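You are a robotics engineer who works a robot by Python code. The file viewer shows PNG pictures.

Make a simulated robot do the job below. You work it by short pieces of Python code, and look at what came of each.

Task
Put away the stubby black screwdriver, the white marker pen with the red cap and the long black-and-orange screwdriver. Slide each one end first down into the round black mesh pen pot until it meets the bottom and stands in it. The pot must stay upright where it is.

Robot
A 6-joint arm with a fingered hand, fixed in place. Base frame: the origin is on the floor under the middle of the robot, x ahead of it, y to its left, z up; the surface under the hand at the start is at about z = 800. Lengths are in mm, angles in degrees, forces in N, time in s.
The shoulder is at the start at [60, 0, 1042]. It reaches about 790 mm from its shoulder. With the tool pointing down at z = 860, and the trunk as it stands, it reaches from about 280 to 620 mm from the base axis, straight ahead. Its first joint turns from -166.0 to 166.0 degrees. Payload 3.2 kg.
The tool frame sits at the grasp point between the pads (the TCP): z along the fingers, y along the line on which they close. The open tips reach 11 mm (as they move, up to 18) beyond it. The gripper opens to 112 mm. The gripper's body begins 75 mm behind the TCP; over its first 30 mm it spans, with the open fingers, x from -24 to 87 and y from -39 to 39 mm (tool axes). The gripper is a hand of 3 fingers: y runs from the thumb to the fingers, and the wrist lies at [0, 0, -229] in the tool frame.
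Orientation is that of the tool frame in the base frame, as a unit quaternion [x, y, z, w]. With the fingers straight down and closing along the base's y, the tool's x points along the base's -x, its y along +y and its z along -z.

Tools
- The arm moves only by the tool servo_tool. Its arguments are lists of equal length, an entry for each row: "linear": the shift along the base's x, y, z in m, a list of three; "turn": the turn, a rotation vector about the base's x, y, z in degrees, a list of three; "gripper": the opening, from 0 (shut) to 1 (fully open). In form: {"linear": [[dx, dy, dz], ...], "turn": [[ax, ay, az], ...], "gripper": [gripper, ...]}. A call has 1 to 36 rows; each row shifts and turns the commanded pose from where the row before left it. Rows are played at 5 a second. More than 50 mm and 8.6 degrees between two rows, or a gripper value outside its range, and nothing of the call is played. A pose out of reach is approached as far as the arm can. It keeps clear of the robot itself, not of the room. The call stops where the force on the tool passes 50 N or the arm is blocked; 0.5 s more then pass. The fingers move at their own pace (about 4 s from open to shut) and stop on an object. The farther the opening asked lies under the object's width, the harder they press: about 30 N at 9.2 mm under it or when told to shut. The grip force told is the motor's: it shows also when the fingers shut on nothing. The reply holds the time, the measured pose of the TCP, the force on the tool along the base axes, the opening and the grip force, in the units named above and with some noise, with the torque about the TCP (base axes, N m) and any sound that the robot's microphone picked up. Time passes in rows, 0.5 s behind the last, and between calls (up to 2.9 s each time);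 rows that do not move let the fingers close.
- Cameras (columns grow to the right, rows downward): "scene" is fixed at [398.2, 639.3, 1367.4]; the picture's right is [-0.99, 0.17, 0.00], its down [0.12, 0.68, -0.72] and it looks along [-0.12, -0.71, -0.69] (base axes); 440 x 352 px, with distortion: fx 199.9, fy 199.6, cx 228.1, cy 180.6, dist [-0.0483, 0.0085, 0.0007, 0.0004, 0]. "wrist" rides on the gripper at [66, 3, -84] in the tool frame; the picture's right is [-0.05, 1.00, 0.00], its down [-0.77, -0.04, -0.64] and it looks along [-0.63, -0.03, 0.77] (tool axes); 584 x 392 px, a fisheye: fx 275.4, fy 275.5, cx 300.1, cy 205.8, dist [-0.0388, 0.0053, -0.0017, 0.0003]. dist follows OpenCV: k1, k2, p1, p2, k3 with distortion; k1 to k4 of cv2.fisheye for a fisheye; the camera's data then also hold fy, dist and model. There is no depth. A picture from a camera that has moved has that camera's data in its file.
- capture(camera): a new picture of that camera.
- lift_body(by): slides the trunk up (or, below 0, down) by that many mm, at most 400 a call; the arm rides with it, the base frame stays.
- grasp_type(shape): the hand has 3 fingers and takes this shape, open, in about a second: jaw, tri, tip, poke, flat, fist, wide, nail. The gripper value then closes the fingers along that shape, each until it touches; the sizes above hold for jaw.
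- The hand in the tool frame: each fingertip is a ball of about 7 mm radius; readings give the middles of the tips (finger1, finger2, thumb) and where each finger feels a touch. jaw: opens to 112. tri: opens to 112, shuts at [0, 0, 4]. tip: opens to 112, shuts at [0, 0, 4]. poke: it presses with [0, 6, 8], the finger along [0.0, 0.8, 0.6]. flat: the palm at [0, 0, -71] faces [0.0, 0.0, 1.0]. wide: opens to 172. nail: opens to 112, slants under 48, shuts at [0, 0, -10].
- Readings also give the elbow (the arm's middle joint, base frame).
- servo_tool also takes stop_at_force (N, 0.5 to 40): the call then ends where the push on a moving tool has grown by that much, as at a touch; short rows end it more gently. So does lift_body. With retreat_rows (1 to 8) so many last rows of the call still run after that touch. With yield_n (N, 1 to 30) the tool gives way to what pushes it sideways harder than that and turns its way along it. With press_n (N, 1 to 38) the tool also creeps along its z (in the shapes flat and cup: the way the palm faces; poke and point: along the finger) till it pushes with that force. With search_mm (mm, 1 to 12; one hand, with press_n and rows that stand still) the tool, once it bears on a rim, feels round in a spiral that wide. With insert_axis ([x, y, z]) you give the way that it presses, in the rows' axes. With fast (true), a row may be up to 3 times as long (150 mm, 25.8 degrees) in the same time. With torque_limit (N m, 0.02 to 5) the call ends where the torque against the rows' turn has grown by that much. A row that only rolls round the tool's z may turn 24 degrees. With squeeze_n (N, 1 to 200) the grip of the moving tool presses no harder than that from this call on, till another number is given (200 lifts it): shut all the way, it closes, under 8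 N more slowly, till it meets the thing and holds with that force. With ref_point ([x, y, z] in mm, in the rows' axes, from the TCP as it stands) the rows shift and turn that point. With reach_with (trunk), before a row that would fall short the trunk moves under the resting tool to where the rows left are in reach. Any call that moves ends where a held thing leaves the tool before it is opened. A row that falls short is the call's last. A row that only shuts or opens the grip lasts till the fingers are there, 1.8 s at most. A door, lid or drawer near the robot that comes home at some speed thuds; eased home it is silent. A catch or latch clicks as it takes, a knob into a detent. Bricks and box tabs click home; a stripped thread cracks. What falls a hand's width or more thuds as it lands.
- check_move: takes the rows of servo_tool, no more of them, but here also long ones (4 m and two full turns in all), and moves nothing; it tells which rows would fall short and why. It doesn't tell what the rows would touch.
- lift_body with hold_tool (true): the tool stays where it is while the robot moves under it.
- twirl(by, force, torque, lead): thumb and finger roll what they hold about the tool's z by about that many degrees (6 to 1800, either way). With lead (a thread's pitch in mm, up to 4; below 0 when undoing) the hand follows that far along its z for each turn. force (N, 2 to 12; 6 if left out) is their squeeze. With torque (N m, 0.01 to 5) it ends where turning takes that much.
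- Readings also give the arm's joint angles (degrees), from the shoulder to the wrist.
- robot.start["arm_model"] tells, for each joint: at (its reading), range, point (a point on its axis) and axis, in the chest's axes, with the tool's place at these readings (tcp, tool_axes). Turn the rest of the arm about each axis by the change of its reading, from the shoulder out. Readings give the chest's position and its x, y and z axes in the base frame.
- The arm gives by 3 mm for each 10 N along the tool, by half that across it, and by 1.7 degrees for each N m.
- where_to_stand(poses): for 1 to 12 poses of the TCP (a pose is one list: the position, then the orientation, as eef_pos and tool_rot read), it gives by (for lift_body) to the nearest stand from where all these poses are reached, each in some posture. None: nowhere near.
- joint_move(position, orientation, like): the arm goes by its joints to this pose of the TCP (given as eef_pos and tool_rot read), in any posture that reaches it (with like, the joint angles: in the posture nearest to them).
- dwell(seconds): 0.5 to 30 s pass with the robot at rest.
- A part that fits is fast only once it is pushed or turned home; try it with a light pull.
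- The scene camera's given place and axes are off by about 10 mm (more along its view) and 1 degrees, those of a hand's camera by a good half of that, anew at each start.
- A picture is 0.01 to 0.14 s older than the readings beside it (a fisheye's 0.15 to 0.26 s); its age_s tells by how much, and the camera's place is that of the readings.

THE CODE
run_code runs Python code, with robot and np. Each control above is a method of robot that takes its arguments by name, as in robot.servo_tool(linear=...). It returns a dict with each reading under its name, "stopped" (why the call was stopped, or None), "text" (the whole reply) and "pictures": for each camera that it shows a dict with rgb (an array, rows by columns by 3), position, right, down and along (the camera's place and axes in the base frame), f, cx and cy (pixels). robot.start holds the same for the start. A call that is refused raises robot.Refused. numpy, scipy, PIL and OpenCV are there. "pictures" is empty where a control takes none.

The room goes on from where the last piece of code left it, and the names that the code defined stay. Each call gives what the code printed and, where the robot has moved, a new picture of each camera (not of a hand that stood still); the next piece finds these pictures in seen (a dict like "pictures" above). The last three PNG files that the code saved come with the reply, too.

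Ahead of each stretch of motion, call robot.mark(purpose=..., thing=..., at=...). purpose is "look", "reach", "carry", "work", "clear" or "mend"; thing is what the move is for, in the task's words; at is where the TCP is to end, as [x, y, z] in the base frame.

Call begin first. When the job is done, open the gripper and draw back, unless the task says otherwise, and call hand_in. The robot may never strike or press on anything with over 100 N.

Request:
begin()

```text
The code runs in /workdir/runs/start0.
time: 0.0
eef_pos: [90.9, 363.9, 1090.1]
tool_rot: [0.0, 1.0, 0.001, 0.0]
contact_force: [0.2, 0.4, 0.1]
wrist_torque: [-0.02, 0.0, 0.03]
gripper_width: 111.9
gripper_force: 0.1
shape: jaw
fingertips: [[9.8, 62.2, 5.1], [-9.7, 61.7, 4.6], [-0.8, -63.1, 4.2]]
joint angles: [-85.1, 13.3, 0.0, 85.0, -29.9, 98.0, -34.8]
elbow: [68.6, 100.2, 1324.1]
trunk travel left (down, up): [-525.0, 65.0]
chest position: [0.0, -0.1, 1042.6]
chest axes: [[1.0, 0.0004, 0.0001], [-0.0004, 1.0, -0.0001], [-0.0001, 0.0001, 1.0]]
at 0 s; pictures: scene, wrist
```

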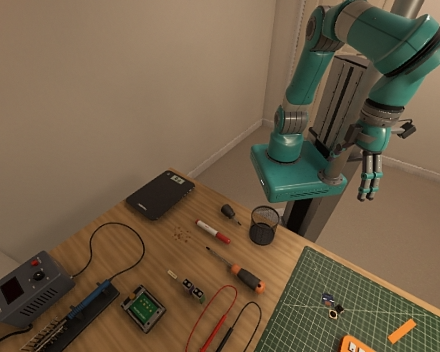

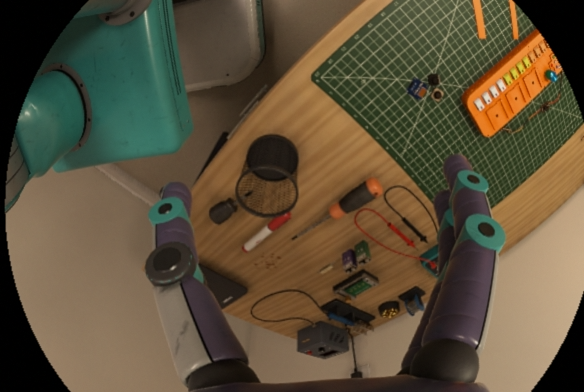

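```python
import numpy as np, cv2
from PIL import Image
S=robot.start
print(S.keys())
print(S['arm_model'])
for k,p in S['pictures'].items():
    print(k,{a:b for a,b in p.items() if a!='rgb'}, p['rgb'].shape)
def crop(p,x0,y0,x1,y1,s,name,grid=10):
    im=cv2.resize(p['rgb'][y0:y1,x0:x1],None,fx=s,fy=s,interpolation=cv2.INTER_CUBIC)
    im=np.ascontiguousarray(im)
    im=(255*(im/255.)**0.75).astype(np.uint8)
    if grid:
        for x in range((x0//grid+1)*grid,x1,grid):
            X=int((x-x0+.5)*s); cv2.line(im,(X,0),(X,8),(255,255,0),1); cv2.putText(im,str(x),(X-12,20),0,0.35,(255,255,0),1)
        for y in range((y0//grid+1)*grid,y1,grid):
            Y=int((y-y0+.5)*s); cv2.line(im,(0,Y),(8,Y),(255,255,0),1); cv2.putText(im,str(y),(10,Y+4),0,0.35,(255,255,0),1)
    Image.fromarray(im).save(name)
crop(S['pictures']['scene'],180,185,300,305,8,'a.png')
crop(S['pictures']['wrist'],195,120,395,270,5,'b.png')
```

```text
dict_keys(['stopped', 'text', 'time', 'eef_pos', 'tool_rot', 'contact_force', 'wrist_torque', 'gripper_width', 'gripper_force', 'shape', 'fingertips', 'joint angles', 'elbow', 'trunk travel left (down, up)', 'chest position', 'chest axes', 'pictures', 'arm_model'])
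{'at': [-85.14, 13.33, 0.0, 85.0, -29.9, 98.04, -34.79], 'range': [[-164.0, 164.0], [-84.0, 118.0], [0.0, 0.0], [2.0, 147.0], [-164.0, 164.0], [-164.0, 164.0], [-172.0, 172.0]], 'point': [[60.1, -0.1, -152.2], [60.1, -0.1, 0.1], [61.8, 20.2, 86.4], [68.7, 100.6, 280.1], [76.1, 188.0, 301.5], [91.0, 363.1, 275.7], [90.9, 363.1, 205.7]], 'axis': [[-0.0001, 0.0001, -1.0], [-0.9964, 0.0847, 0.0001], [0.0, 0.0, 0.0], [-0.9964, 0.0847, 0.0001], [0.0838, 0.9859, -0.1449], [-0.7114, 0.4944, -0.4996], [-0.0005, 0.0005, -1.0]], 'slides': [False, False, False, False, False, False, False], 'tcp': [90.8, 363.2, 47.0], 'tool_axes': [[-1.0, 0.0, 0.0005], [0.0, 1.0, 0.0005], [-0.0005, 0.0005, -1.0]]}
scene {'position': array([ 398.2,  639.3, 1367.4]), 'right': array([-0.9858,  0.1678,  0.    ]), 'down': array([ 0.1163,  0.6829, -0.7212]), 'along': array([-0.121 , -0.711 , -0.6927]), 'f': 199.9, 'cx': 228.1, 'cy': 180.6, 'fy': 199.6, 'dist': array([-0.0483,  0.0085,  0.0007,  0.0004,  0.    ]), 'model': 'radial', 'age_s': 0.045} (352, 440, 3)
wrist {'position': array([  24.1,  367.4, 1171.7]), 'right': array([4.520e-02, 9.989e-01, 5.000e-04]), 'down': array([ 0.77  , -0.0351,  0.6371]), 'along': array([ 0.6364, -0.0284, -0.7709]), 'f': 275.4, 'cx': 300.1, 'cy': 205.8, 'fy': 275.5, 'dist': array([-0.0388,  0.0053, -0.0017,  0.0003]), 'model': 'fisheye', 'age_s': 0.188} (392, 584, 3)
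at 0 s; pictures: a.png, b.png
```

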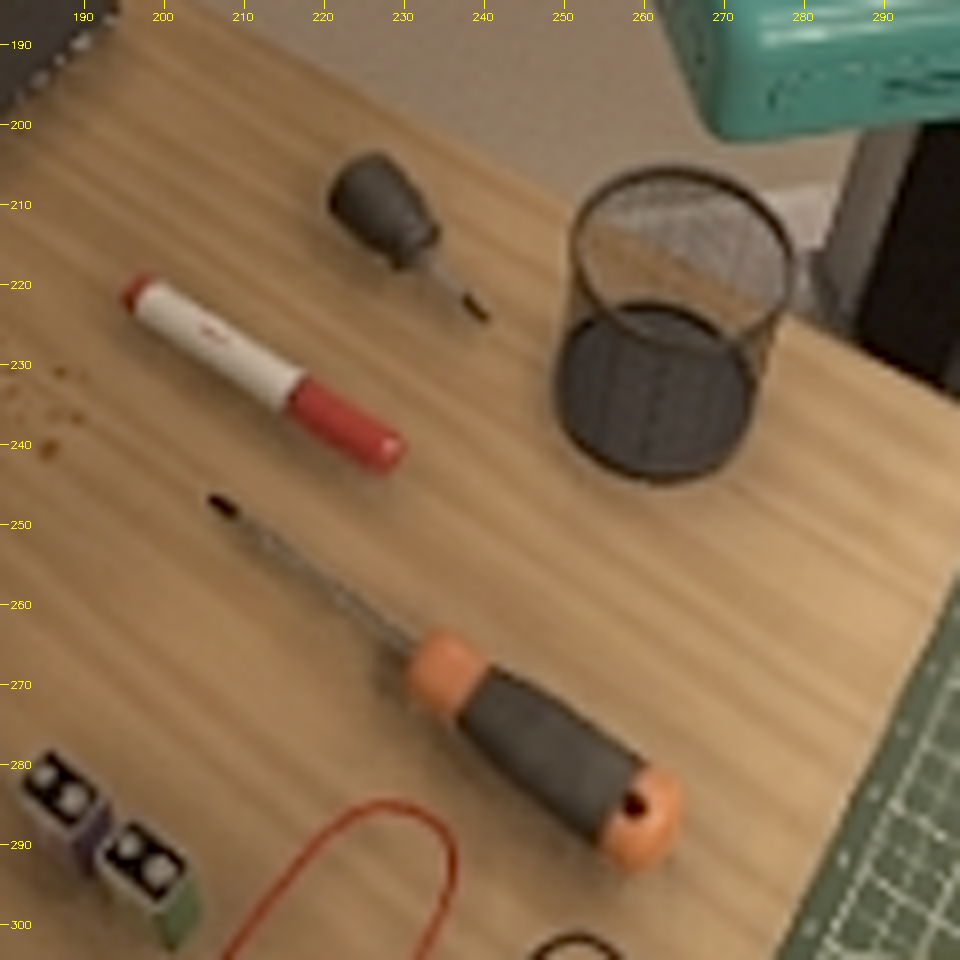

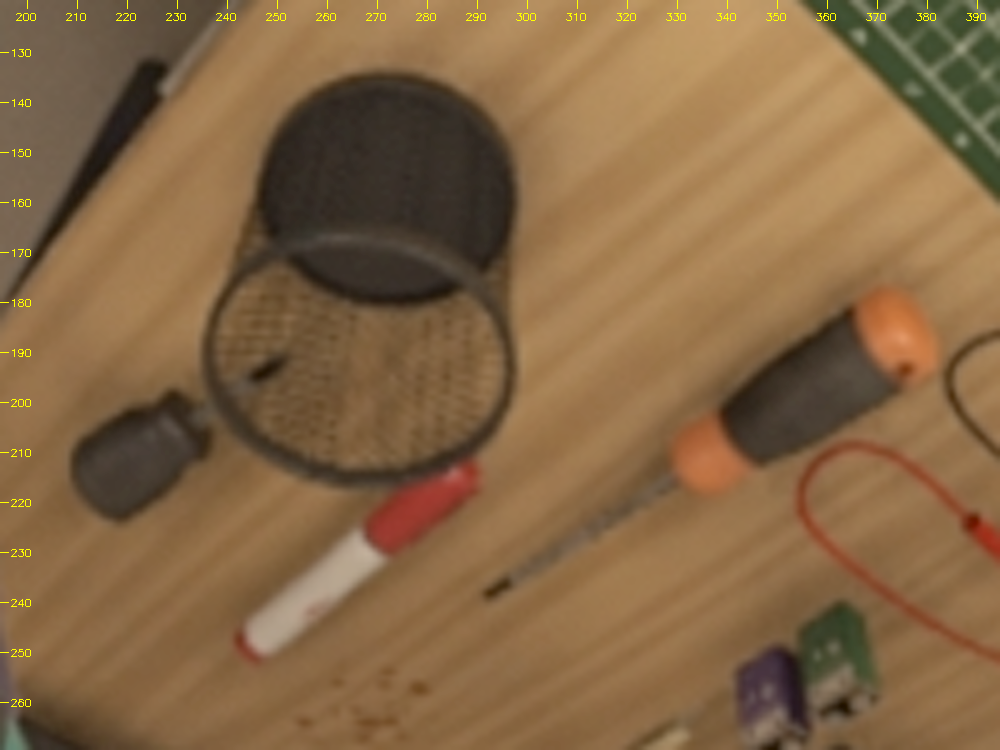

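```python
from scipy.spatial.transform import Rotation as Rot
from scipy.optimize import least_squares
np.set_printoptions(precision=2,suppress=True,linewidth=150)
def camR(p):
    R=np.array([p['right'],p['down'],p['along']],float).T
    u,s,v=np.linalg.svd(R); return u@v
def KK(p): return np.array([[p['f'],0,p['cx']],[0,p['fy'],p['cy']],[0,0,1.]])
def ray(p,uv):
    a=np.array(uv,float).reshape(-1,1,2)
    if p['model']=='fisheye': n=cv2.fisheye.undistortPoints(a,KK(p),np.array(p['dist'],float))
    else: n=cv2.undistortPoints(a,KK(p),np.array(p['dist'],float))
    d=camR(p)@np.array([*n.ravel(),1.]); return d/np.linalg.norm(d)
def proj(p,X):
    X=np.array(X,float).reshape(-1,3); c=(X-p['position'])@camR(p)
    if p['model']=='fisheye':
        r=np.hypot(c[:,0],c[:,1])+1e-9; th=np.arctan2(r,c[:,2]); k=p['dist']
        td=th*(1+k[0]*th**2+k[1]*th**4+k[2]*th**6+k[3]*th**8)
        return np.c_[p['f']*td*c[:,0]/r+p['cx'],p['fy']*td*c[:,1]/r+p['cy']]
    return cv2.projectPoints(c,np.zeros(3),np.zeros(3),KK(p),np.array(p['dist'],float))[0].reshape(-1,2)
def onz(p,uv,z):
    d=ray(p,uv); return p['position']+d*(z-p['position'][2])/d[2]
def tri(obs):
    A=np.zeros((3,3));b=np.zeros(3)
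    for p,uv in obs:
        d=ray(p,uv);M=np.eye(3)-np.outer(d,d);A+=M;b+=M@p['position']
    X=np.linalg.solve(A,b)
    return X,[float(np.linalg.norm(np.cross(X-p['position'],ray(p,uv)))) for p,uv in obs]
s0=S['pictures']['scene'];w0=S['pictures']['wrist']
A=lambda x,y:(180+x/8-.5,185+y/8-.5)
B=lambda x,y:(195+x/5-.5,120+y/5-.5)
pts={'stub tip':(A(488,321),B(287,360)),'stub butt':(A(350,172),B(85,482)),'stub neck':(A(420,253),B(195,422)),
'mark end':(A(131,285),B(245,650)),'mark join':(A(296,391),B(375,541)),'mark cap':(A(398,458),B(472,470)),
'long tip':(A(209,498),B(484,597)),'long neck':(A(418,652),B(680,478)),'long j1':(A(474,692),B(738,440)),'long j2':(A(620,803),B(877,348)),'long butt':(A(668,842),B(920,315)),'hole':(A(634,805),B(905,369)),
'pot base':(A(655,393),B(388,188)),'pot rim':(A(683,257),B(360,358))}
for k,(a,b) in pts.items():
    X,e=tri([(s0,a),(w0,b)]); print(k,X,np.array(e),onz(s0,a,808),onz(w0,b,808))
Image.fromarray(cv2.resize(s0['rgb'],None,fx=3,fy=3,interpolation=cv2.INTER_CUBIC)).save('a.png')
Image.fromarray(cv2.resize(w0['rgb'],None,fx=2.5,fy=2.5,interpolation=cv2.INTER_CUBIC)).save('b.png')
```

```text
stub tip [294.33 274.04 801.68] [0.32 0.32] [295.41 278.47 808.  ] [289.93 275.34 808.  ]
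stub butt [339.77 191.14 808.8 ] [0.76 0.76] [339.54 191.44 808.  ] [341.04 189.95 808.  ]
stub neck [316.5  237.86 805.51] [0.4 0.4] [316.77 240.11 808.  ] [314.81 238.35 808.  ]
mark end [439.77 232.24 802.86] [0.12 0.12] [439.35 236.09 808.  ] [434.09 234.   808.  ]
mark join [377.49 294.87 804.16] [0.52 0.52] [377.47 297.79 808.  ] [374.22 295.16 808.  ]
mark cap [342.35 333.14 806.75] [0.35 0.35] [342.59 333.45 808.  ] [340.99 333.57 808.  ]
long tip [416.06 332.6  798.06] [0.08 0.08] [415.72 338.03 808.  ] [405.7  333.46 808.  ]
long neck [348.83 407.59 806.66] [0.76 0.76] [348.63 408.88 808.  ] [348.18 406.83 808.  ]
long j1 [331.88 426.35 807.97] [0.47 0.47] [332.09 425.92 808.  ] [331.53 426.72 808.  ]
long j2 [292.23 471.15 810.22] [0.56 0.56] [292.09 469.99 808.  ] [293.52 472.24 808.  ]
long butt [279.94 485.05 809.01] [0.4 0.4] [279.93 484.43 808.  ] [280.4  485.69 808.  ]
hole [290.54 477.19 824.65] [0.91 0.91] [287.71 471.4  808.  ] [302.71 483.2  808.  ]
pot base [233.67 314.7  795.  ] [0.69 0.69] [237.19 322.77 808.  ] [226.84 315.94 808.  ]
pot rim [233.38 314.24 886.11] [0.25 0.25] [206.7  261.16 808.  ] [290.41 300.   808.  ]
at 0 s; pictures: a.png, b.png
```

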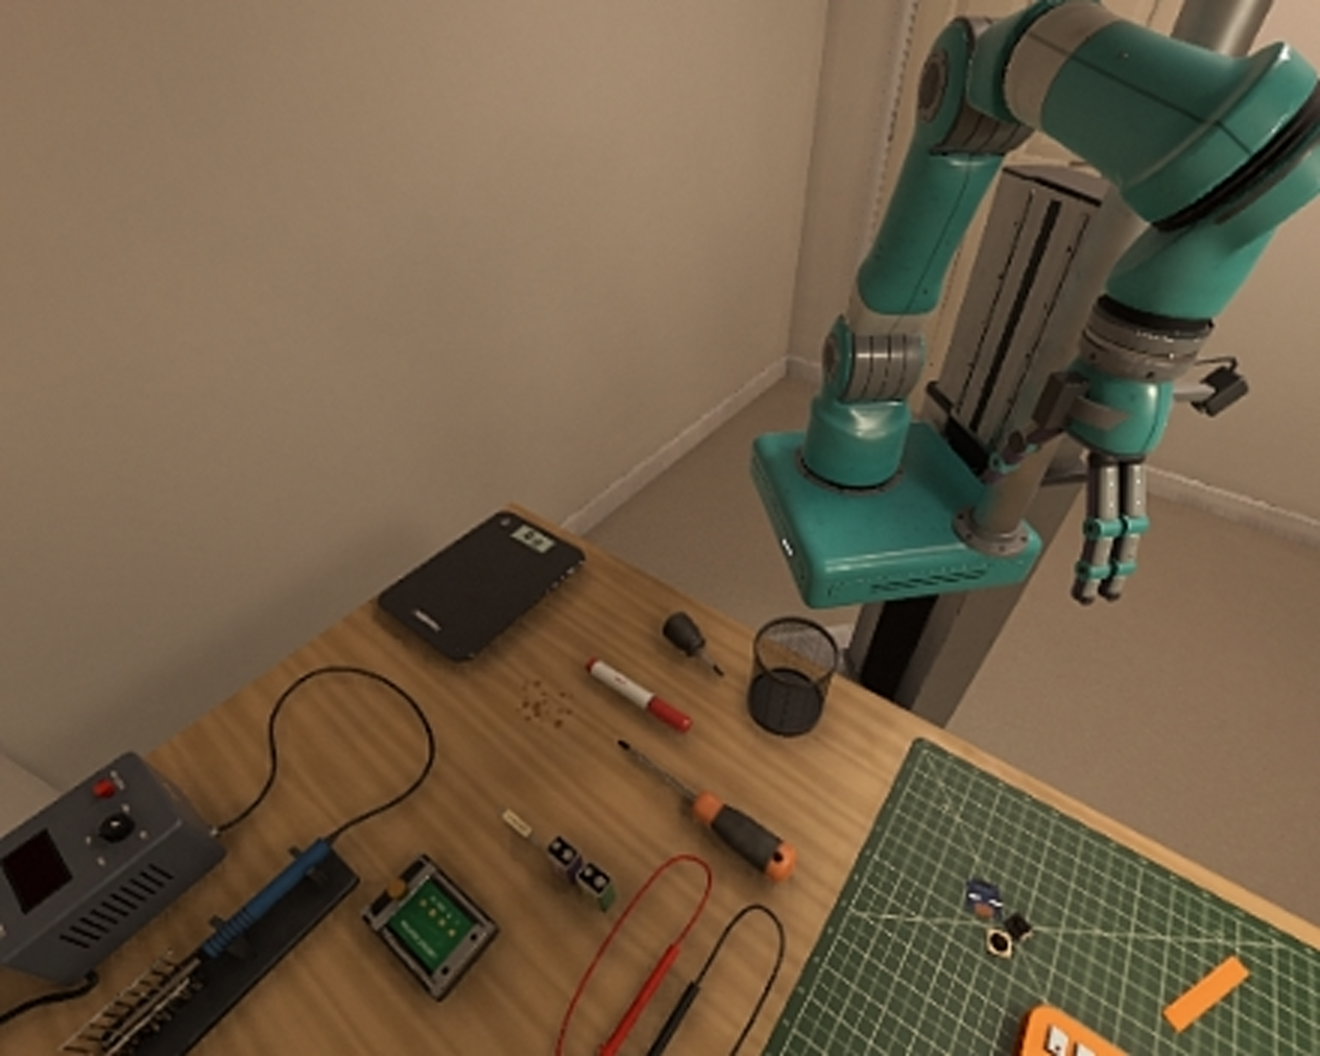

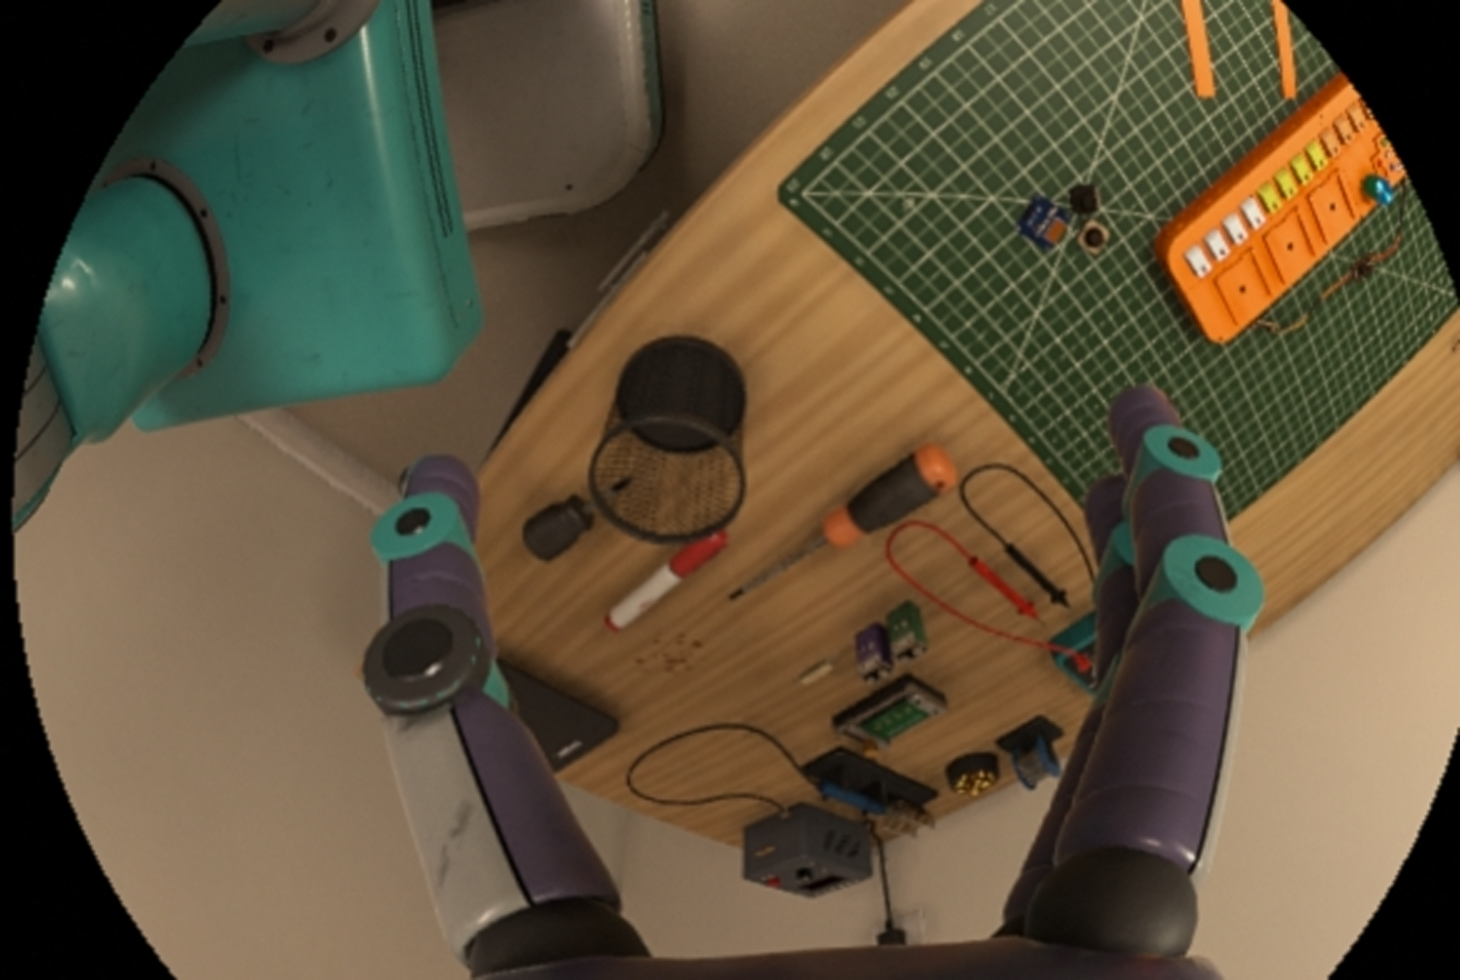

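```python
from scipy.spatial.transform import Slerp, RotationSpline
from scipy.interpolate import CubicSpline, PchipInterpolator
def unit(v): v=np.array(v,float); return v/np.linalg.norm(v)
def toolR(u,pitch):
    # u: horizontal heading of tool x when z is down; pitch>0: z swings toward u (camera goes up)
    u=unit([u[0],u[1],0]); a=np.radians(pitch); Z=np.array([0,0,1.])
    z=u*np.sin(a)-Z*np.cos(a); x=u*np.cos(a)+Z*np.sin(a)
    return Rot.from_matrix(np.c_[x,np.cross(z,x),z])
def pose(r): return np.array(r['eef_pos'],float),Rot.from_quat(r['tool_rot'])
def rows_between(P,Rs,G):
    lin=[((P[i+1]-P[i])/1000).tolist() for i in range(len(P)-1)]
    tr=[(Rs[i+1]*Rs[i].inv()).as_rotvec(degrees=True).tolist() for i in range(len(P)-1)]
    return dict(linear=lin,turn=tr,gripper=[float(np.clip(g,0,1)) for g in G[1:]])
def snap(cam,n=4):
    rs=[robot.capture(camera=cam) for _ in range(n)]
    ps=[r['pictures'][cam] for r in rs]
    p=dict(ps[-1]); p['rgb']=np.mean([q['rgb'] for q in ps],0).round().astype(np.uint8)
    for k in ['position','right','down','along']: p[k]=np.mean([q[k] for q in ps],0)
    return p,rs
s0,rs=snap('scene',6); w0,rs=snap('wrist',6)
print(rs[-1]['text'], rs[-1].keys())
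print([r['pictures']['wrist']['position'] for r in rs])
p0,R0=pose(S)
us=unit([294.3-339.8,274-191.1,0]); um=unit([342.35-439.8,333.1-232.2,0]); ul=unit([279.9-416.1,485-332.6,0])
P=[p0,np.array([345,182,860.]),np.array([335,200,815.]),np.array([300,240,980.]),np.array([233,314,990.]),np.array([233,314,880.]),np.array([233,314,960.]),np.array([357,318,812.]),np.array([300,318,1000.]),np.array([233,314,1030.]),np.array([233,314,915.]),np.array([320,440,900.]),np.array([320,440,815.]),np.array([233,314,1060.]),np.array([233,314,940.])]
Rs=[R0,toolR(us,60),toolR(us,60),toolR(us,15),toolR(us,-30),toolR(us,-30),toolR(us,-30),toolR(um,-10),toolR(um,40),toolR(um,80),toolR(um,80),toolR(ul,-25),toolR(ul,-25),toolR(ul,65),toolR(ul,65)]
r=robot.check_move(**rows_between(P,Rs,[1]*len(P)));print(r['text'])
AM=S['arm_model']
def fk(q,chest=np.array([0,0,1042.6])):
    R=Rot.identity(); t=np.zeros(3); pts=[]
    for i in range(7):
        c=np.array(AM['point'][i]); pts.append(R.apply(c)+t+chest)
        if i==2: continue
        Ri=Rot.from_rotvec(unit(AM['axis'][i])*np.radians(q[i]-AM['at'][i]))
        t=R.apply(c-Ri.apply(c))+t; R=R*Ri
    return R.apply(AM['tcp'])+t+chest, R*Rot.from_matrix(np.array(AM['tool_axes']).T),np.array(pts)
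def ik(p,R,q0):
    def f(q):
        a,b,_=fk(q); return np.r_[a-p,(b*R.inv()).as_rotvec(degrees=True)*4,q[2],(q-q0)*1e-3]
    return least_squares(f,q0).x
q=np.array(AM['at'])
for i in range(1,len(P)):
    sl=Slerp([0,1],Rot.concatenate([Rs[i-1],Rs[i]]))
    for t in np.linspace(0,1,6)[1:]: q=ik(P[i-1]*(1-t)+P[i]*t,sl(t),q)
    print(i,P[i],q,fk(q)[2][5])
```

```text
taken dict_keys(['stopped', 'text', 'taken', 'pictures'])
[array([  24.1,  367.4, 1171.7]), array([  24.1,  367.4, 1171.7]), array([  24.1,  367.4, 1171.7]), array([  24.1,  367.4, 1171.7]), array([  24.1,  367.4, 1171.7]), array([  24.1,  367.4, 1171.7])]
every row is in reach
fingertips at the last pose, as now bent (base frame): [[273.0, 361.0, 946.0], [279.0, 355.0, 928.0], [184.0, 274.0, 938.0]]
1 [345. 182. 860.] [ -1.25  50.76   0.   107.1   29.26  85.23 -94.11] [440.26   8.31 974.28]
2 [335. 200. 815.] [ -4.07  57.76  -0.   106.63  35.81  79.7  -97.3 ] [430.26  26.31 929.28]
3 [300. 240. 980.] [-35.02  12.14  -0.   113.27   1.2   63.67 -21.76] [ 328.54  188.06 1200.89]
4 [233. 314. 990.] [-74.12  31.41  -0.    85.81 -52.86 103.14  18.96] [ 178.04  414.25 1188.08]
5 [233. 314. 880.] [-74.11  41.98  -0.    93.31 -45.37  81.18  34.73] [ 178.03  414.26 1078.07]
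6 [233. 314. 960.] [-74.12  33.71   0.    88.79 -50.13  96.5   23.81] [ 178.04  414.25 1158.07]
7 [357. 318. 812.] [-52.15  48.37   0.    91.1  -27.75  49.96   5.99] [ 329.48  346.57 1037.23]
8 [ 300.  318. 1000.] [-31.82  27.26   0.    95.99  16.42  85.68 -55.69] [ 402.17  212.2  1175.13]
9 [ 233.  314. 1030.] [-24.77  33.62   0.   113.34  31.91 112.04 -95.58] [ 389.43  151.94 1069.63]
10 [233. 314. 915.] [ -24.77   52.62    0.    110.75   36.37  103.61 -106.73] [389.42 151.94 954.64]
11 [320. 440. 900.] [-69.1   67.02   0.    34.66 -57.6  110.02  -6.01] [ 255.66  512.05 1107.3 ]
12 [320. 440. 815.] [-69.1   74.2    0.    38.23 -51.61  96.41   4.38] [ 255.66  512.07 1022.29]
13 [ 233.  314. 1060.] [-27.14  20.27   0.   112.29  31.11 100.22 -75.04] [ 371.12  159.4  1156.57]
14 [233. 314. 940.] [-27.14  37.27  -0.   117.11  40.45  87.56 -89.76] [ 371.1   159.39 1036.57]
at 0 s; pictures: scene, wrist
```

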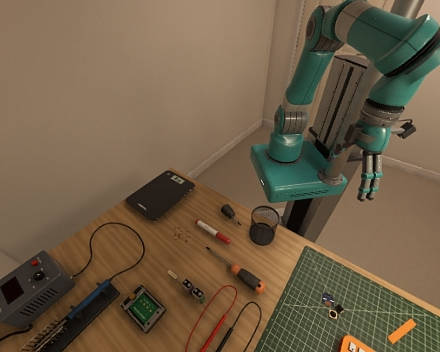

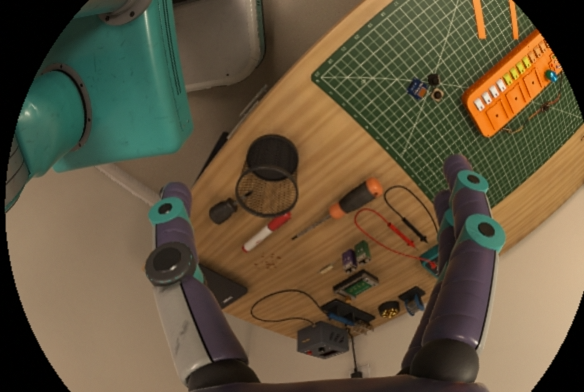

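```python
cur=dict(p=p0.copy(),R=R0,g=1.0)
views=[dict(pic=w0,p=p0,R=R0)]
def plan(wps,v=38.,w=7.5,ease=True,nmin=2):
    # wps: list of (pos,Rot,grip); smooth path from the current pose through them
    P=np.array([cur['p']]+[np.array(a[0],float) for a in wps]); Rs=Rot.concatenate([cur['R']]+[a[1] for a in wps]); G=np.array([cur['g']]+[a[2] for a in wps])
    d=[max(np.linalg.norm(P[i+1]-P[i])/v,np.degrees((Rs[i+1]*Rs[i].inv()).magnitude())/w,1e-3) for i in range(len(P)-1)]
    T=np.r_[0,np.cumsum(d)]
    fp=PchipInterpolator(T,P); fr=Slerp(T,Rs); fg=PchipInterpolator(T,G)
    n=max(nmin,int(np.ceil(T[-1])))
    while True:
        wt=np.ones(n)
        if ease:
            for i,f in enumerate([.35,.7]):
                if i<n: wt[i]=min(wt[i],f); wt[-1-i]=min(wt[-1-i],f)
        t=np.clip(np.r_[0,np.cumsum(wt)]/wt.sum()*T[-1],0,T[-1])
        rows=rows_between(fp(t),fr(t),fg(t))
        if np.linalg.norm(rows['linear'],axis=1).max()*1000<=min(49,v*1.2) and np.linalg.norm(rows['turn'],axis=1).max()<=min(8.5,w*1.12): return rows,fp(t),fr(t)
        n+=1
def go(wps,v=38.,w=7.5,nmin=2,hold=0,**kw):
    rows,P,Rs=plan(wps,v,w,nmin=nmin)
    for _ in range(hold):
        rows['linear'].append([0,0,0]);rows['turn'].append([0,0,0]);rows['gripper'].append(rows['gripper'][-1])
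    c=robot.check_move(**rows)
    if 'every row is in reach' not in c['text']: raise RuntimeError(c['text'])
    r=robot.servo_tool(**rows,**kw)
    print(len(rows['linear']),'rows;',r['text'])
    if r['stopped']: cur['p'],cur['R']=pose(r)
    else: cur['p'],cur['R']=np.array(wps[-1][0],float),wps[-1][1]
    cur['g']=wps[-1][2]
    return r
def addview(r):
    p,R=pose(r); w,_=snap('wrist',4); views.append(dict(pic=w,p=p,R=R,tips=np.array(r['fingertips']))); return w
def big(p,name,s=2.5):
    im=cv2.resize(p['rgb'],None,fx=s,fy=s,interpolation=cv2.INTER_CUBIC); Image.fromarray((255*(im/255.)**0.8).astype(np.uint8)).save(name)
robot.mark(purpose='reach',thing='stubby black screwdriver',at=[336,198,815])
r=go([([300,232,965],toolR([-0.62,0.78],32),0.58)])
w1=addview(r); big(w1,'a.png'); s1,_=snap('scene',4); crop(s1,150,80,330,260,6,'b.png')
```

```text
10 rows; time: 2.5
eef_pos: [299.3, 230.0, 965.7]
tool_rot: [0.417, 0.866, 0.12, -0.25]
contact_force: [-0.4, 0.3, 0.3]
wrist_torque: [-0.02, 0.02, 0.01]
gripper_width: 67.7
gripper_force: 1.8
shape: jaw
fingertips: [[9.7, 39.4, 3.7], [-10.4, 38.7, 4.3], [0.3, -41.1, 4.4]]
joint angles: [-23.2, 18.9, 0.0, 113.8, 15.3, 73.0, -56.9]
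elbow: [178.6, 51.6, 1311.1]
joints allow a turn about the tool's z of: [230.0, -110.0]
trunk travel left (down, up): [-525.0, 65.0]
chest position: [-0.1, -0.2, 1042.6]
chest axes: [[1.0, 0.0, 0.0002], [0.0, 1.0, -0.0001], [-0.0002, 0.0001, 1.0]]
at 2 s; pictures: scene, wrist, a.png, b.png
```

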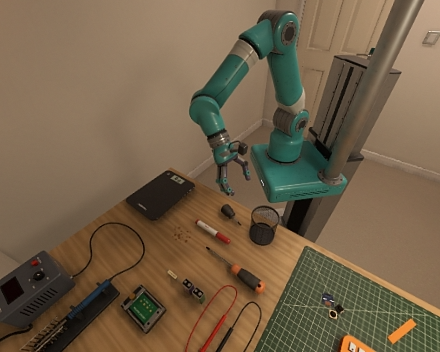

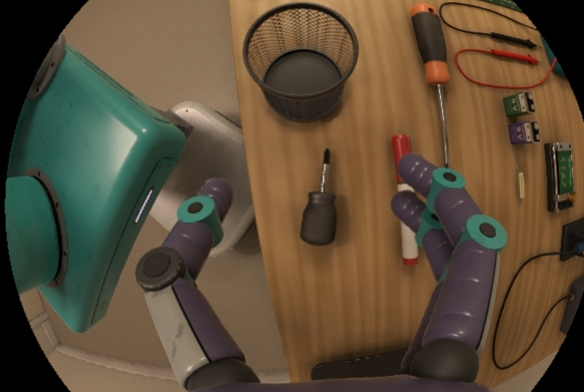

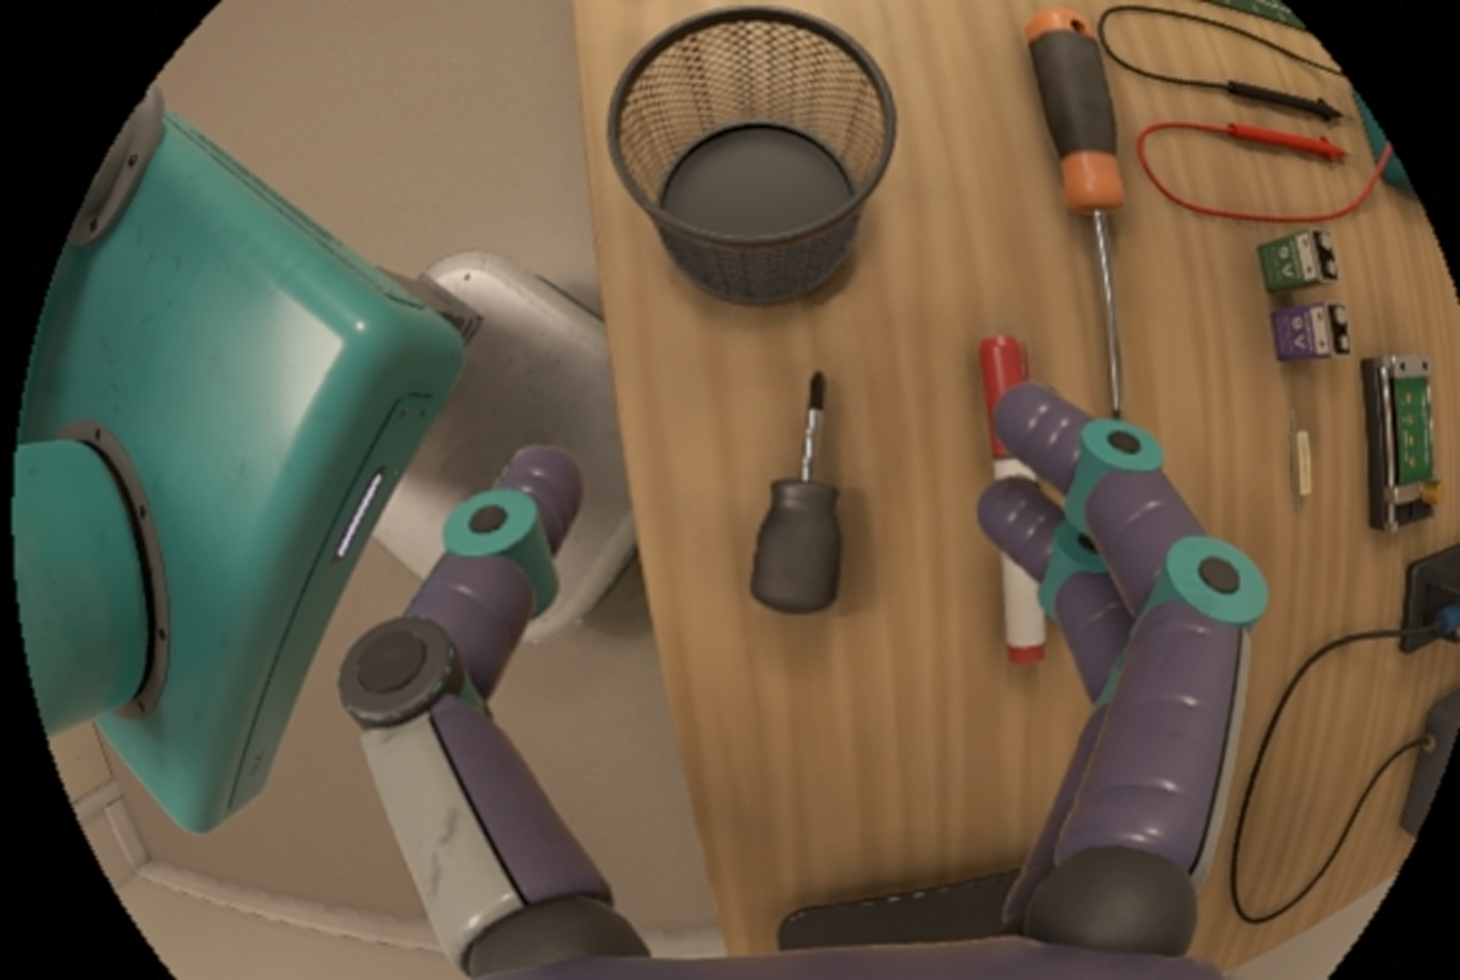

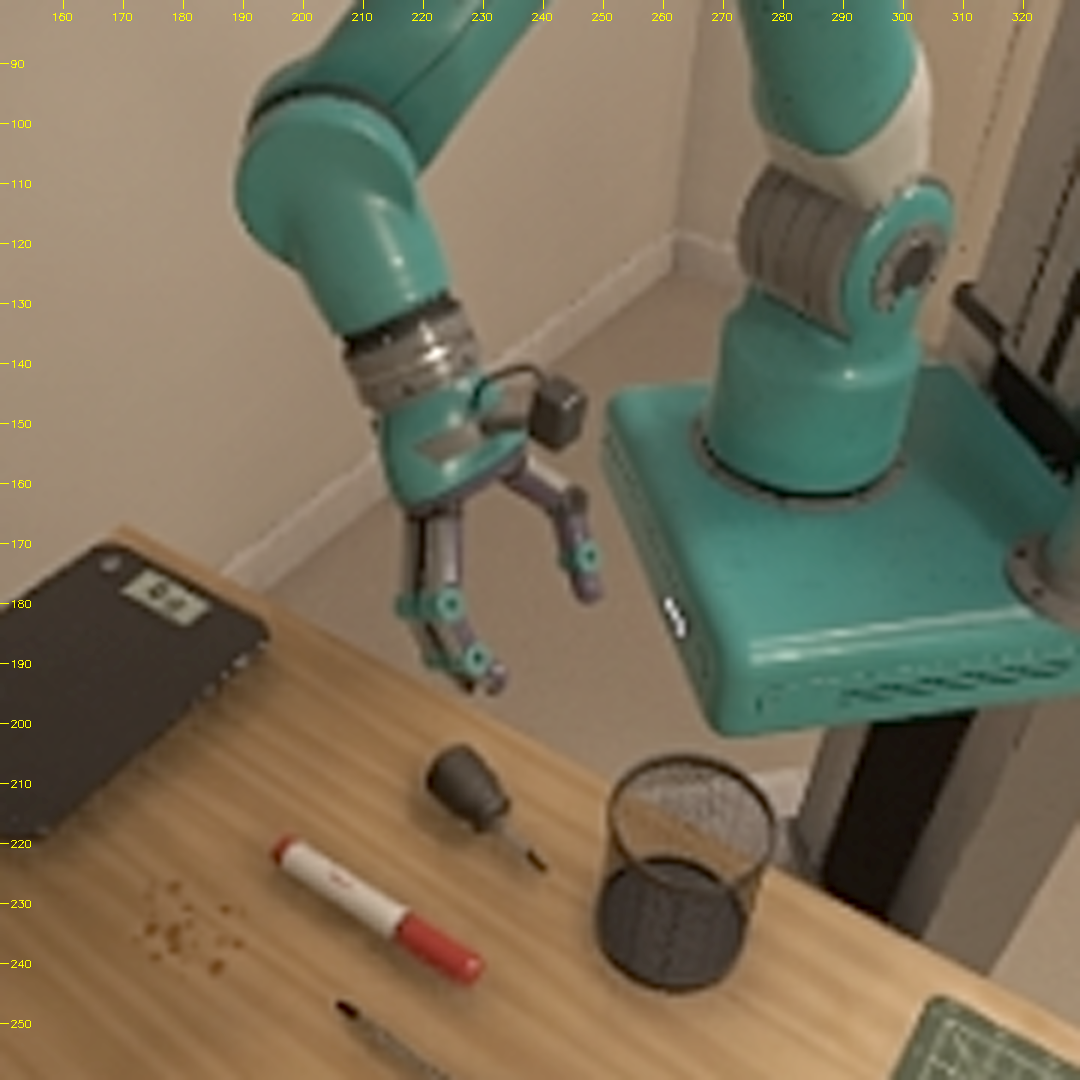

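```python
for v in views:
    w=v['pic']; print(v['R'].inv().apply(w['position']-v['p']), (v['R'].inv()*Rot.from_matrix(camR(w))).as_matrix().T.round(4).tolist())
print(r['pictures']['wrist']['position'],w1['position'],seen['wrist']['position'])
crop(w1,230,0,380,130,7,'a.png'); crop(w1,280,125,440,275,6,'b.png'); crop(w1,400,0,584,220,5,'c.png')
```

```text
[ 66.8    3.66 -81.59] [[-0.0452, 0.999, 0.0015], [-0.77, -0.0339, -0.6371], [-0.6364, -0.0299, 0.7708]]
[ 66.41   4.71 -81.92] [[-0.0457, 0.999, -0.0022], [-0.771, -0.0367, -0.6357], [-0.6352, -0.0274, 0.7719]]
Traceback (most recent call last):
  File "code5", line 4, in <module>
    print(r['pictures']['wrist']['position'],w1['position'],seen['wrist']['position'])
          ~~~~~~~~~~~~~^^^^^^^^^
KeyError: 'wrist'
at 2 s; pictures: none, as the robot has not moved
```

```python
crop(w1,230,0,380,130,7,'a.png'); crop(w1,280,125,440,275,6,'b.png'); crop(w1,400,0,584,220,5,'c.png')
```

```text
at 2 s; pictures: a.png, b.png, c.png
```

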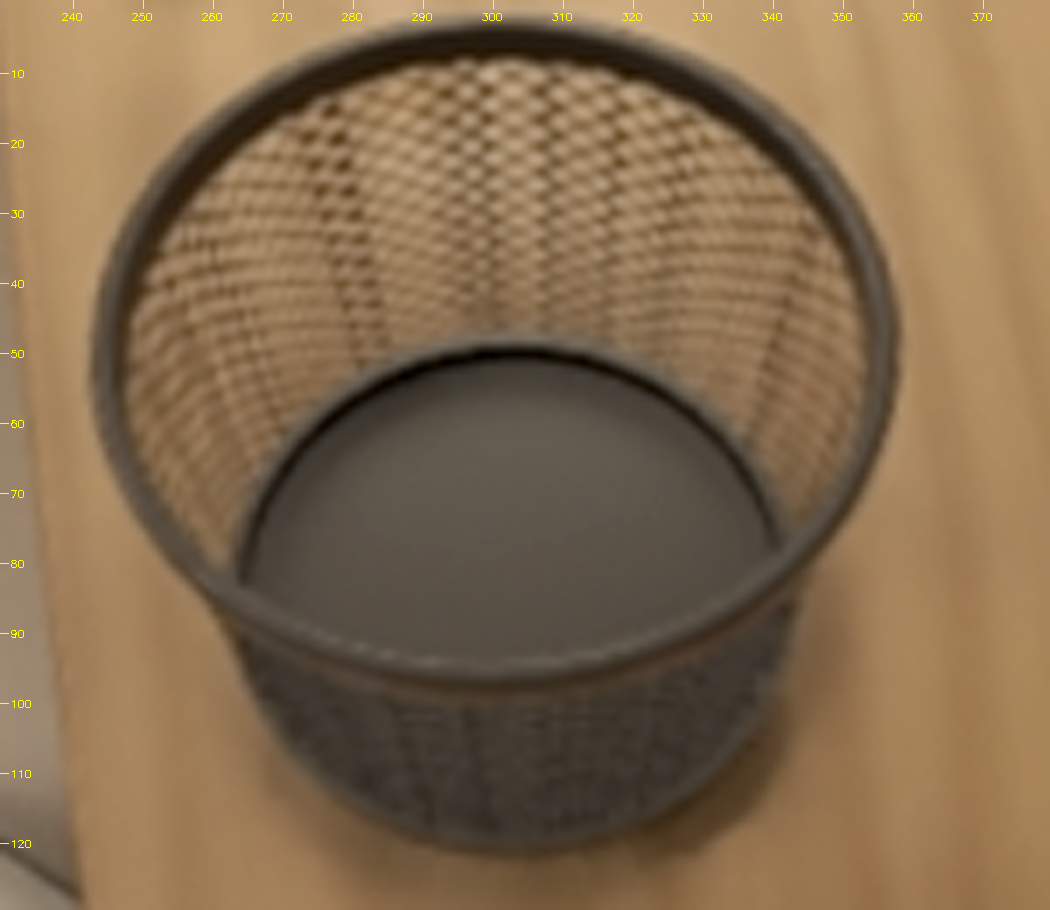

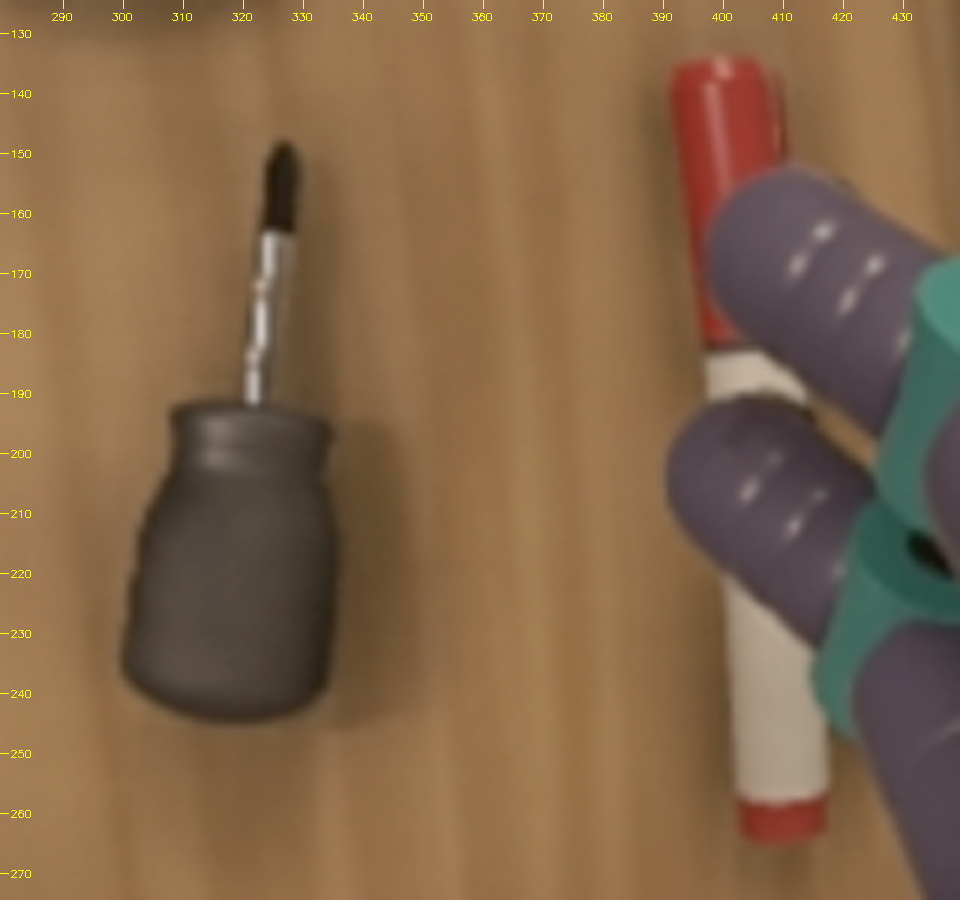

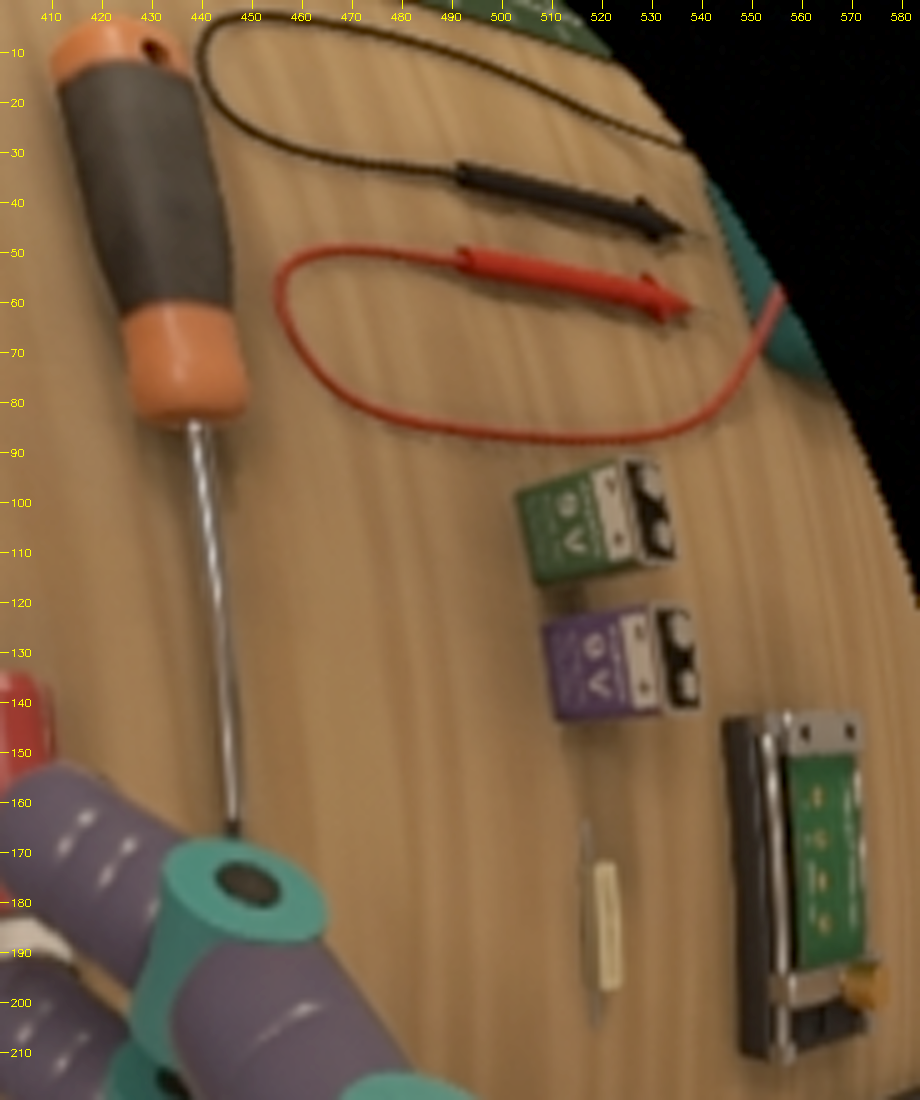

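```python
def CR(x0,y0,s): return lambda x,y:(x0+x/s-.5,y0+y/s-.5)
Pa=CR(230,0,7);Pb=CR(280,125,6);Pc=CR(400,0,5);Bg=CR(0,0,2.5);Sb=CR(150,80,6)
Tc=np.array([66.5,3.9,-81.8]); Rc=Rot.concatenate([v['R'].inv()*Rot.from_matrix(camR(v['pic'])) for v in views]).mean()
def corr(p,x):
    q=dict(p); R=camR(p); q['position']=p['position']+R@x[:3]; R=R@Rot.from_rotvec(x[3:6],degrees=True).as_matrix()
    q['right'],q['down'],q['along']=R.T; return q
wt=dict(w0); wt['position']=Tc; wt['right'],wt['down'],wt['along']=Rc.as_matrix().T
pics={'s':s0,'w0':w0,'w1':w1,'wt':wt}
obs={k:[('s',a),('w0',b)] for k,(a,b) in pts.items() if k in['stub tip','mark end','mark join','mark cap','long tip','long j1','hole','long butt','stub butt']}
obs['stub tip'].append(('w1',Pb(285,141)))
obs['stub butt'].append(('w1',Pb(224,703)))
obs['stub blk']=[('s',A(466,298)),('w0',B(254,378)),('w1',Pb(277,232))]
obs['mark end'].append(('w1',Pb(784,835))); obs['mark cap'].append(('w1',Pb(716,62)))
obs['hole'].append(('w1',Pc(154,50))); obs['long j1'].append(('w1',Pc(178,318)))
obs['long blk']=[('s',A(235,514)),('w0',B(510,582)),('w1',Pc(233,820))]
known=[('wt',Pb(793,253),views[1]['tips'][0],1.5),('wt',Pb(745,475),views[1]['tips'][1],1.5),('wt',Bg(543,483),views[1]['tips'][2],1.5),
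('wt',Bg(1144,421),S['fingertips'][0],2),('wt',Bg(443,490),S['fingertips'][2],2),
('s',Sb(494,680),views[1]['p']+views[1]['R'].apply(views[1]['tips'][0]),.6),('s',Sb(590,590),views[1]['p']+views[1]['R'].apply(views[1]['tips'][2]),.6),
('s',CR(0,0,3)(1109,590),p0+R0.apply(S['fingertips'][0]),1.),('s',CR(0,0,3)(1083,593),p0+R0.apply(S['fingertips'][1]),1.)]
rim=[('w1',Pa(*a)) for a in [(500,30),(108,360),(882,340),(500,668),(200,150),(780,130),(300,628),(720,603),(165,530),(830,510)]]
rim+=[('s',A(*a)) for a in [(670,172),(577,245),(790,270),(695,346),(610,312),(760,205)]]+[('w0',B(*a)) for a in [(350,236),(210,355),(509,370),(370,477),(260,440),(465,280)]]
base=[('w1',Pa(*a)) for a in [(510,337),(520,857),(350,808),(700,800),(300,420),(700,400)]]+[('s',A(*a)) for a in [(555,385),(660,484),(756,400),(650,302)]]+[('w0',B(*a)) for a in [(385,71),(258,190),(517,195),(390,305)]]
def solve(verbose=True):
    keys=list(obs)
    X0=np.array([tri([(pics[c],uv) for c,uv in obs[k]])[0] for k in keys])
    def cams(x): return {k:corr(p,x[:6] if k[0]=='w' else x[6:12]) for k,p in pics.items()}
    def f(x):
        C=cams(x); res=[x[:3]/3.5,x[3:6]/.4,x[6:9]/np.array([6,6,10]),x[9:12]/.7]
        cx,cy,zt,rt,zb,rb=x[12:18]
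        for c,uv in rim: res.append([(np.linalg.norm(onz(C[c],uv,zt)[:2]-[cx,cy])-rt)/(1.2 if c=='s' else .7)])
        for c,uv in base: res.append([(np.linalg.norm(onz(C[c],uv,zb)[:2]-[cx,cy])-rb)/(2 if c=='s' else 1.2)])
        for c,uv,X,sg in known: res.append((proj(C[c],X)[0]-uv)/sg)
        for k,X in zip(keys,x[18:].reshape(-1,3)):
            for c,uv in obs[k]: res.append((proj(C[c],X)[0]-uv)/(.5 if c=='s' else .8))
        return np.concatenate(res)
    sol=least_squares(f,np.r_[np.zeros(12),233,314,886,39,797,39,X0.ravel()],loss='soft_l1')
    x=sol.x; sd=np.sqrt(np.diag(np.linalg.inv(sol.jac.T@sol.jac)))
    out=dict(zip(keys,x[18:].reshape(-1,3)))
    if verbose:
        print('wrist',x[:6],sd[:6]);print('scene',x[6:12]);print('pot',x[12:18],sd[12:18]);print('rms',np.sqrt(np.mean(sol.fun**2)),np.abs(sol.fun).max())
        for i,k in enumerate(keys): print(k,out[k],sd[18+3*i:21+3*i])
    return x,cams(x),out
xs,C,PT=solve()
for c,uv,X,sg in known: print(c,proj(C[c],X)[0]-uv)
zc=PT['stub butt'][2]
for a,b in [((123,660),(330,680)),((138,540),(338,555)),((172,465),(325,475)),((170,412),(333,430))]:
    a=onz(C['w1'],Pb(*a),zc);b=onz(C['w1'],Pb(*b),zc);print('handle',(a+b)/2,np.linalg.norm(a-b))
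print('rim in/out',np.linalg.norm(onz(C['w1'],Pa(126,360),xs[14])-onz(C['w1'],Pa(865,345),xs[14])),np.linalg.norm(onz(C['w1'],Pa(91,360),xs[14])-onz(C['w1'],Pa(900,345),xs[14])))
def onx(p,uv,x):
    d=ray(p,uv); return p['position']+d*(x-p['position'][0])/d[0]
for n,uv,x in [('f dip',(1123,441),18),('f pip',(1219,574),19),('t dip',(487,517),9),('t pip',(392,663),11),('f dip0',(1183,446),18),('f pip0',(1215,573),19),('t dip0',(412,520),9),('t pip0',(416,648),11)]: print(n,onx(C['wt'],Bg(*uv),x))
```

```text
wrist [-7.49  3.83 -3.3   0.04 -0.13 -0.05] [0.73 0.54 1.03 0.14 0.15 0.24]
scene [-0.92 -6.34  0.23  0.34 -0.06 -0.12]
pot [233.69 305.81 893.59  38.99 803.9   41.63] [0.59 0.65 0.99 0.22 1.57 0.46]
rms 0.5752087851148651 2.1451019316077335
stub tip [293.63 265.26 807.4 ] [0.9 0.9 2.3]
stub butt [339.02 186.23 816.65] [1.2  1.25 3.11]
mark end [438.71 224.07 808.14] [1.98 1.22 2.96]
mark join [377.33 286.24 809.36] [1.84 1.7  2.88]
mark cap [343.08 321.96 808.6 ] [1.25 1.21 2.34]
long tip [415.92 324.01 802.99] [1.93 1.67 2.88]
long j1 [331.12 417.92 813.31] [1.3  1.31 1.78]
long butt [279.53 476.56 814.16] [1.61 1.45 2.38]
hole [290.58 468.71 829.47] [1.33 1.44 1.68]
stub blk [301.13 252.5  807.19] [0.9  0.88 2.33]
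long blk [405.46 334.31 805.25] [1.56 1.23 2.26]
wt [0.81 0.77]
wt [-1.37  1.08]
wt [ 2.93 -1.11]
wt [-0.37 -1.8 ]
wt [-1.14  0.74]
s [ 0.45 -0.71]
s [-0.01 -0.12]
s [ 0.18 -0.12]
s [ 0.18 -0.23]
handle [336.19 191.41 816.65] 33.473510667632574
handle [325.65 208.42 816.65] 31.83592505921373
handle [319.56 219.26 816.65] 24.17672451073183
handle [315.31 225.74 816.65] 25.78300945859412
rim in/out 74.76513623790106 82.1002696588622
f dip [ 18.    45.57 -14.96]
f pip [ 19.    45.96 -42.63]
t dip [  9.   -43.96 -15.77]
t pip [ 11.   -47.41 -44.21]
f dip0 [ 18.    55.82 -16.12]
f pip0 [ 19.    45.45 -42.42]
t dip0 [  9.   -56.78 -15.79]
t pip0 [ 11.   -44.89 -41.79]
at 2 s; pictures: none, as the robot has not moved
```

```python
S3=CR(0,0,3)
us=unit(np.r_[(PT['stub tip']-PT['stub butt'])[:2],0]); ns=np.cross([0,0,1],us)
for uv in [(508,510),(586,553),(460,655),(377,597)]:
    X=onz(C['s'],S3(*uv),815); print(X,(X-PT['stub butt'])@us,(X-PT['stub butt'])@ns)
for uv in [(780,915),(1005,873)]:
    X=onz(C['w1'],Bg(*uv),802); print(X,(X-PT['stub butt'])@us,(X-PT['stub butt'])@ns)
crop(s1,115,160,215,230,10,'a.png')
Rg=toolR(us,68); pg=PT['stub butt']+us*6+[0,0,3]
q=ik(pg,Rg,np.array([-4,57,0,106,35,80,-97.])); print(q,fk(q)[2])
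```

```text
[541.57 -54.83 815.  ] -309.91232519153044 -55.5833700195812
[434.5   52.82 815.  ] -163.23401187501253 -16.350397138846247
[584.03 195.69 815.  ] -113.81850148337702 -217.17783574944514
[696.63  88.55 815.  ] -262.8028070410931 -261.4608942916775
[436.94  49.93 802.  ] -166.95905975798536 -17.024113191732383
[517.64 133.06 802.  ] -135.06701787428392 -128.4123858452734
[  -1.13   62.81    0.    101.54   30.02   90.73 -102.77] [[  60.1    -0.1   890.4 ]
 [  60.13   -0.1  1042.7 ]
 [ 138.96    1.48 1083.28]
 [ 338.6     5.36 1147.76]
 [ 393.78    6.49 1076.3 ]
 [ 441.6     7.49  905.25]
 [ 409.3    63.82  879.08]]
at 2 s; pictures: a.png
```

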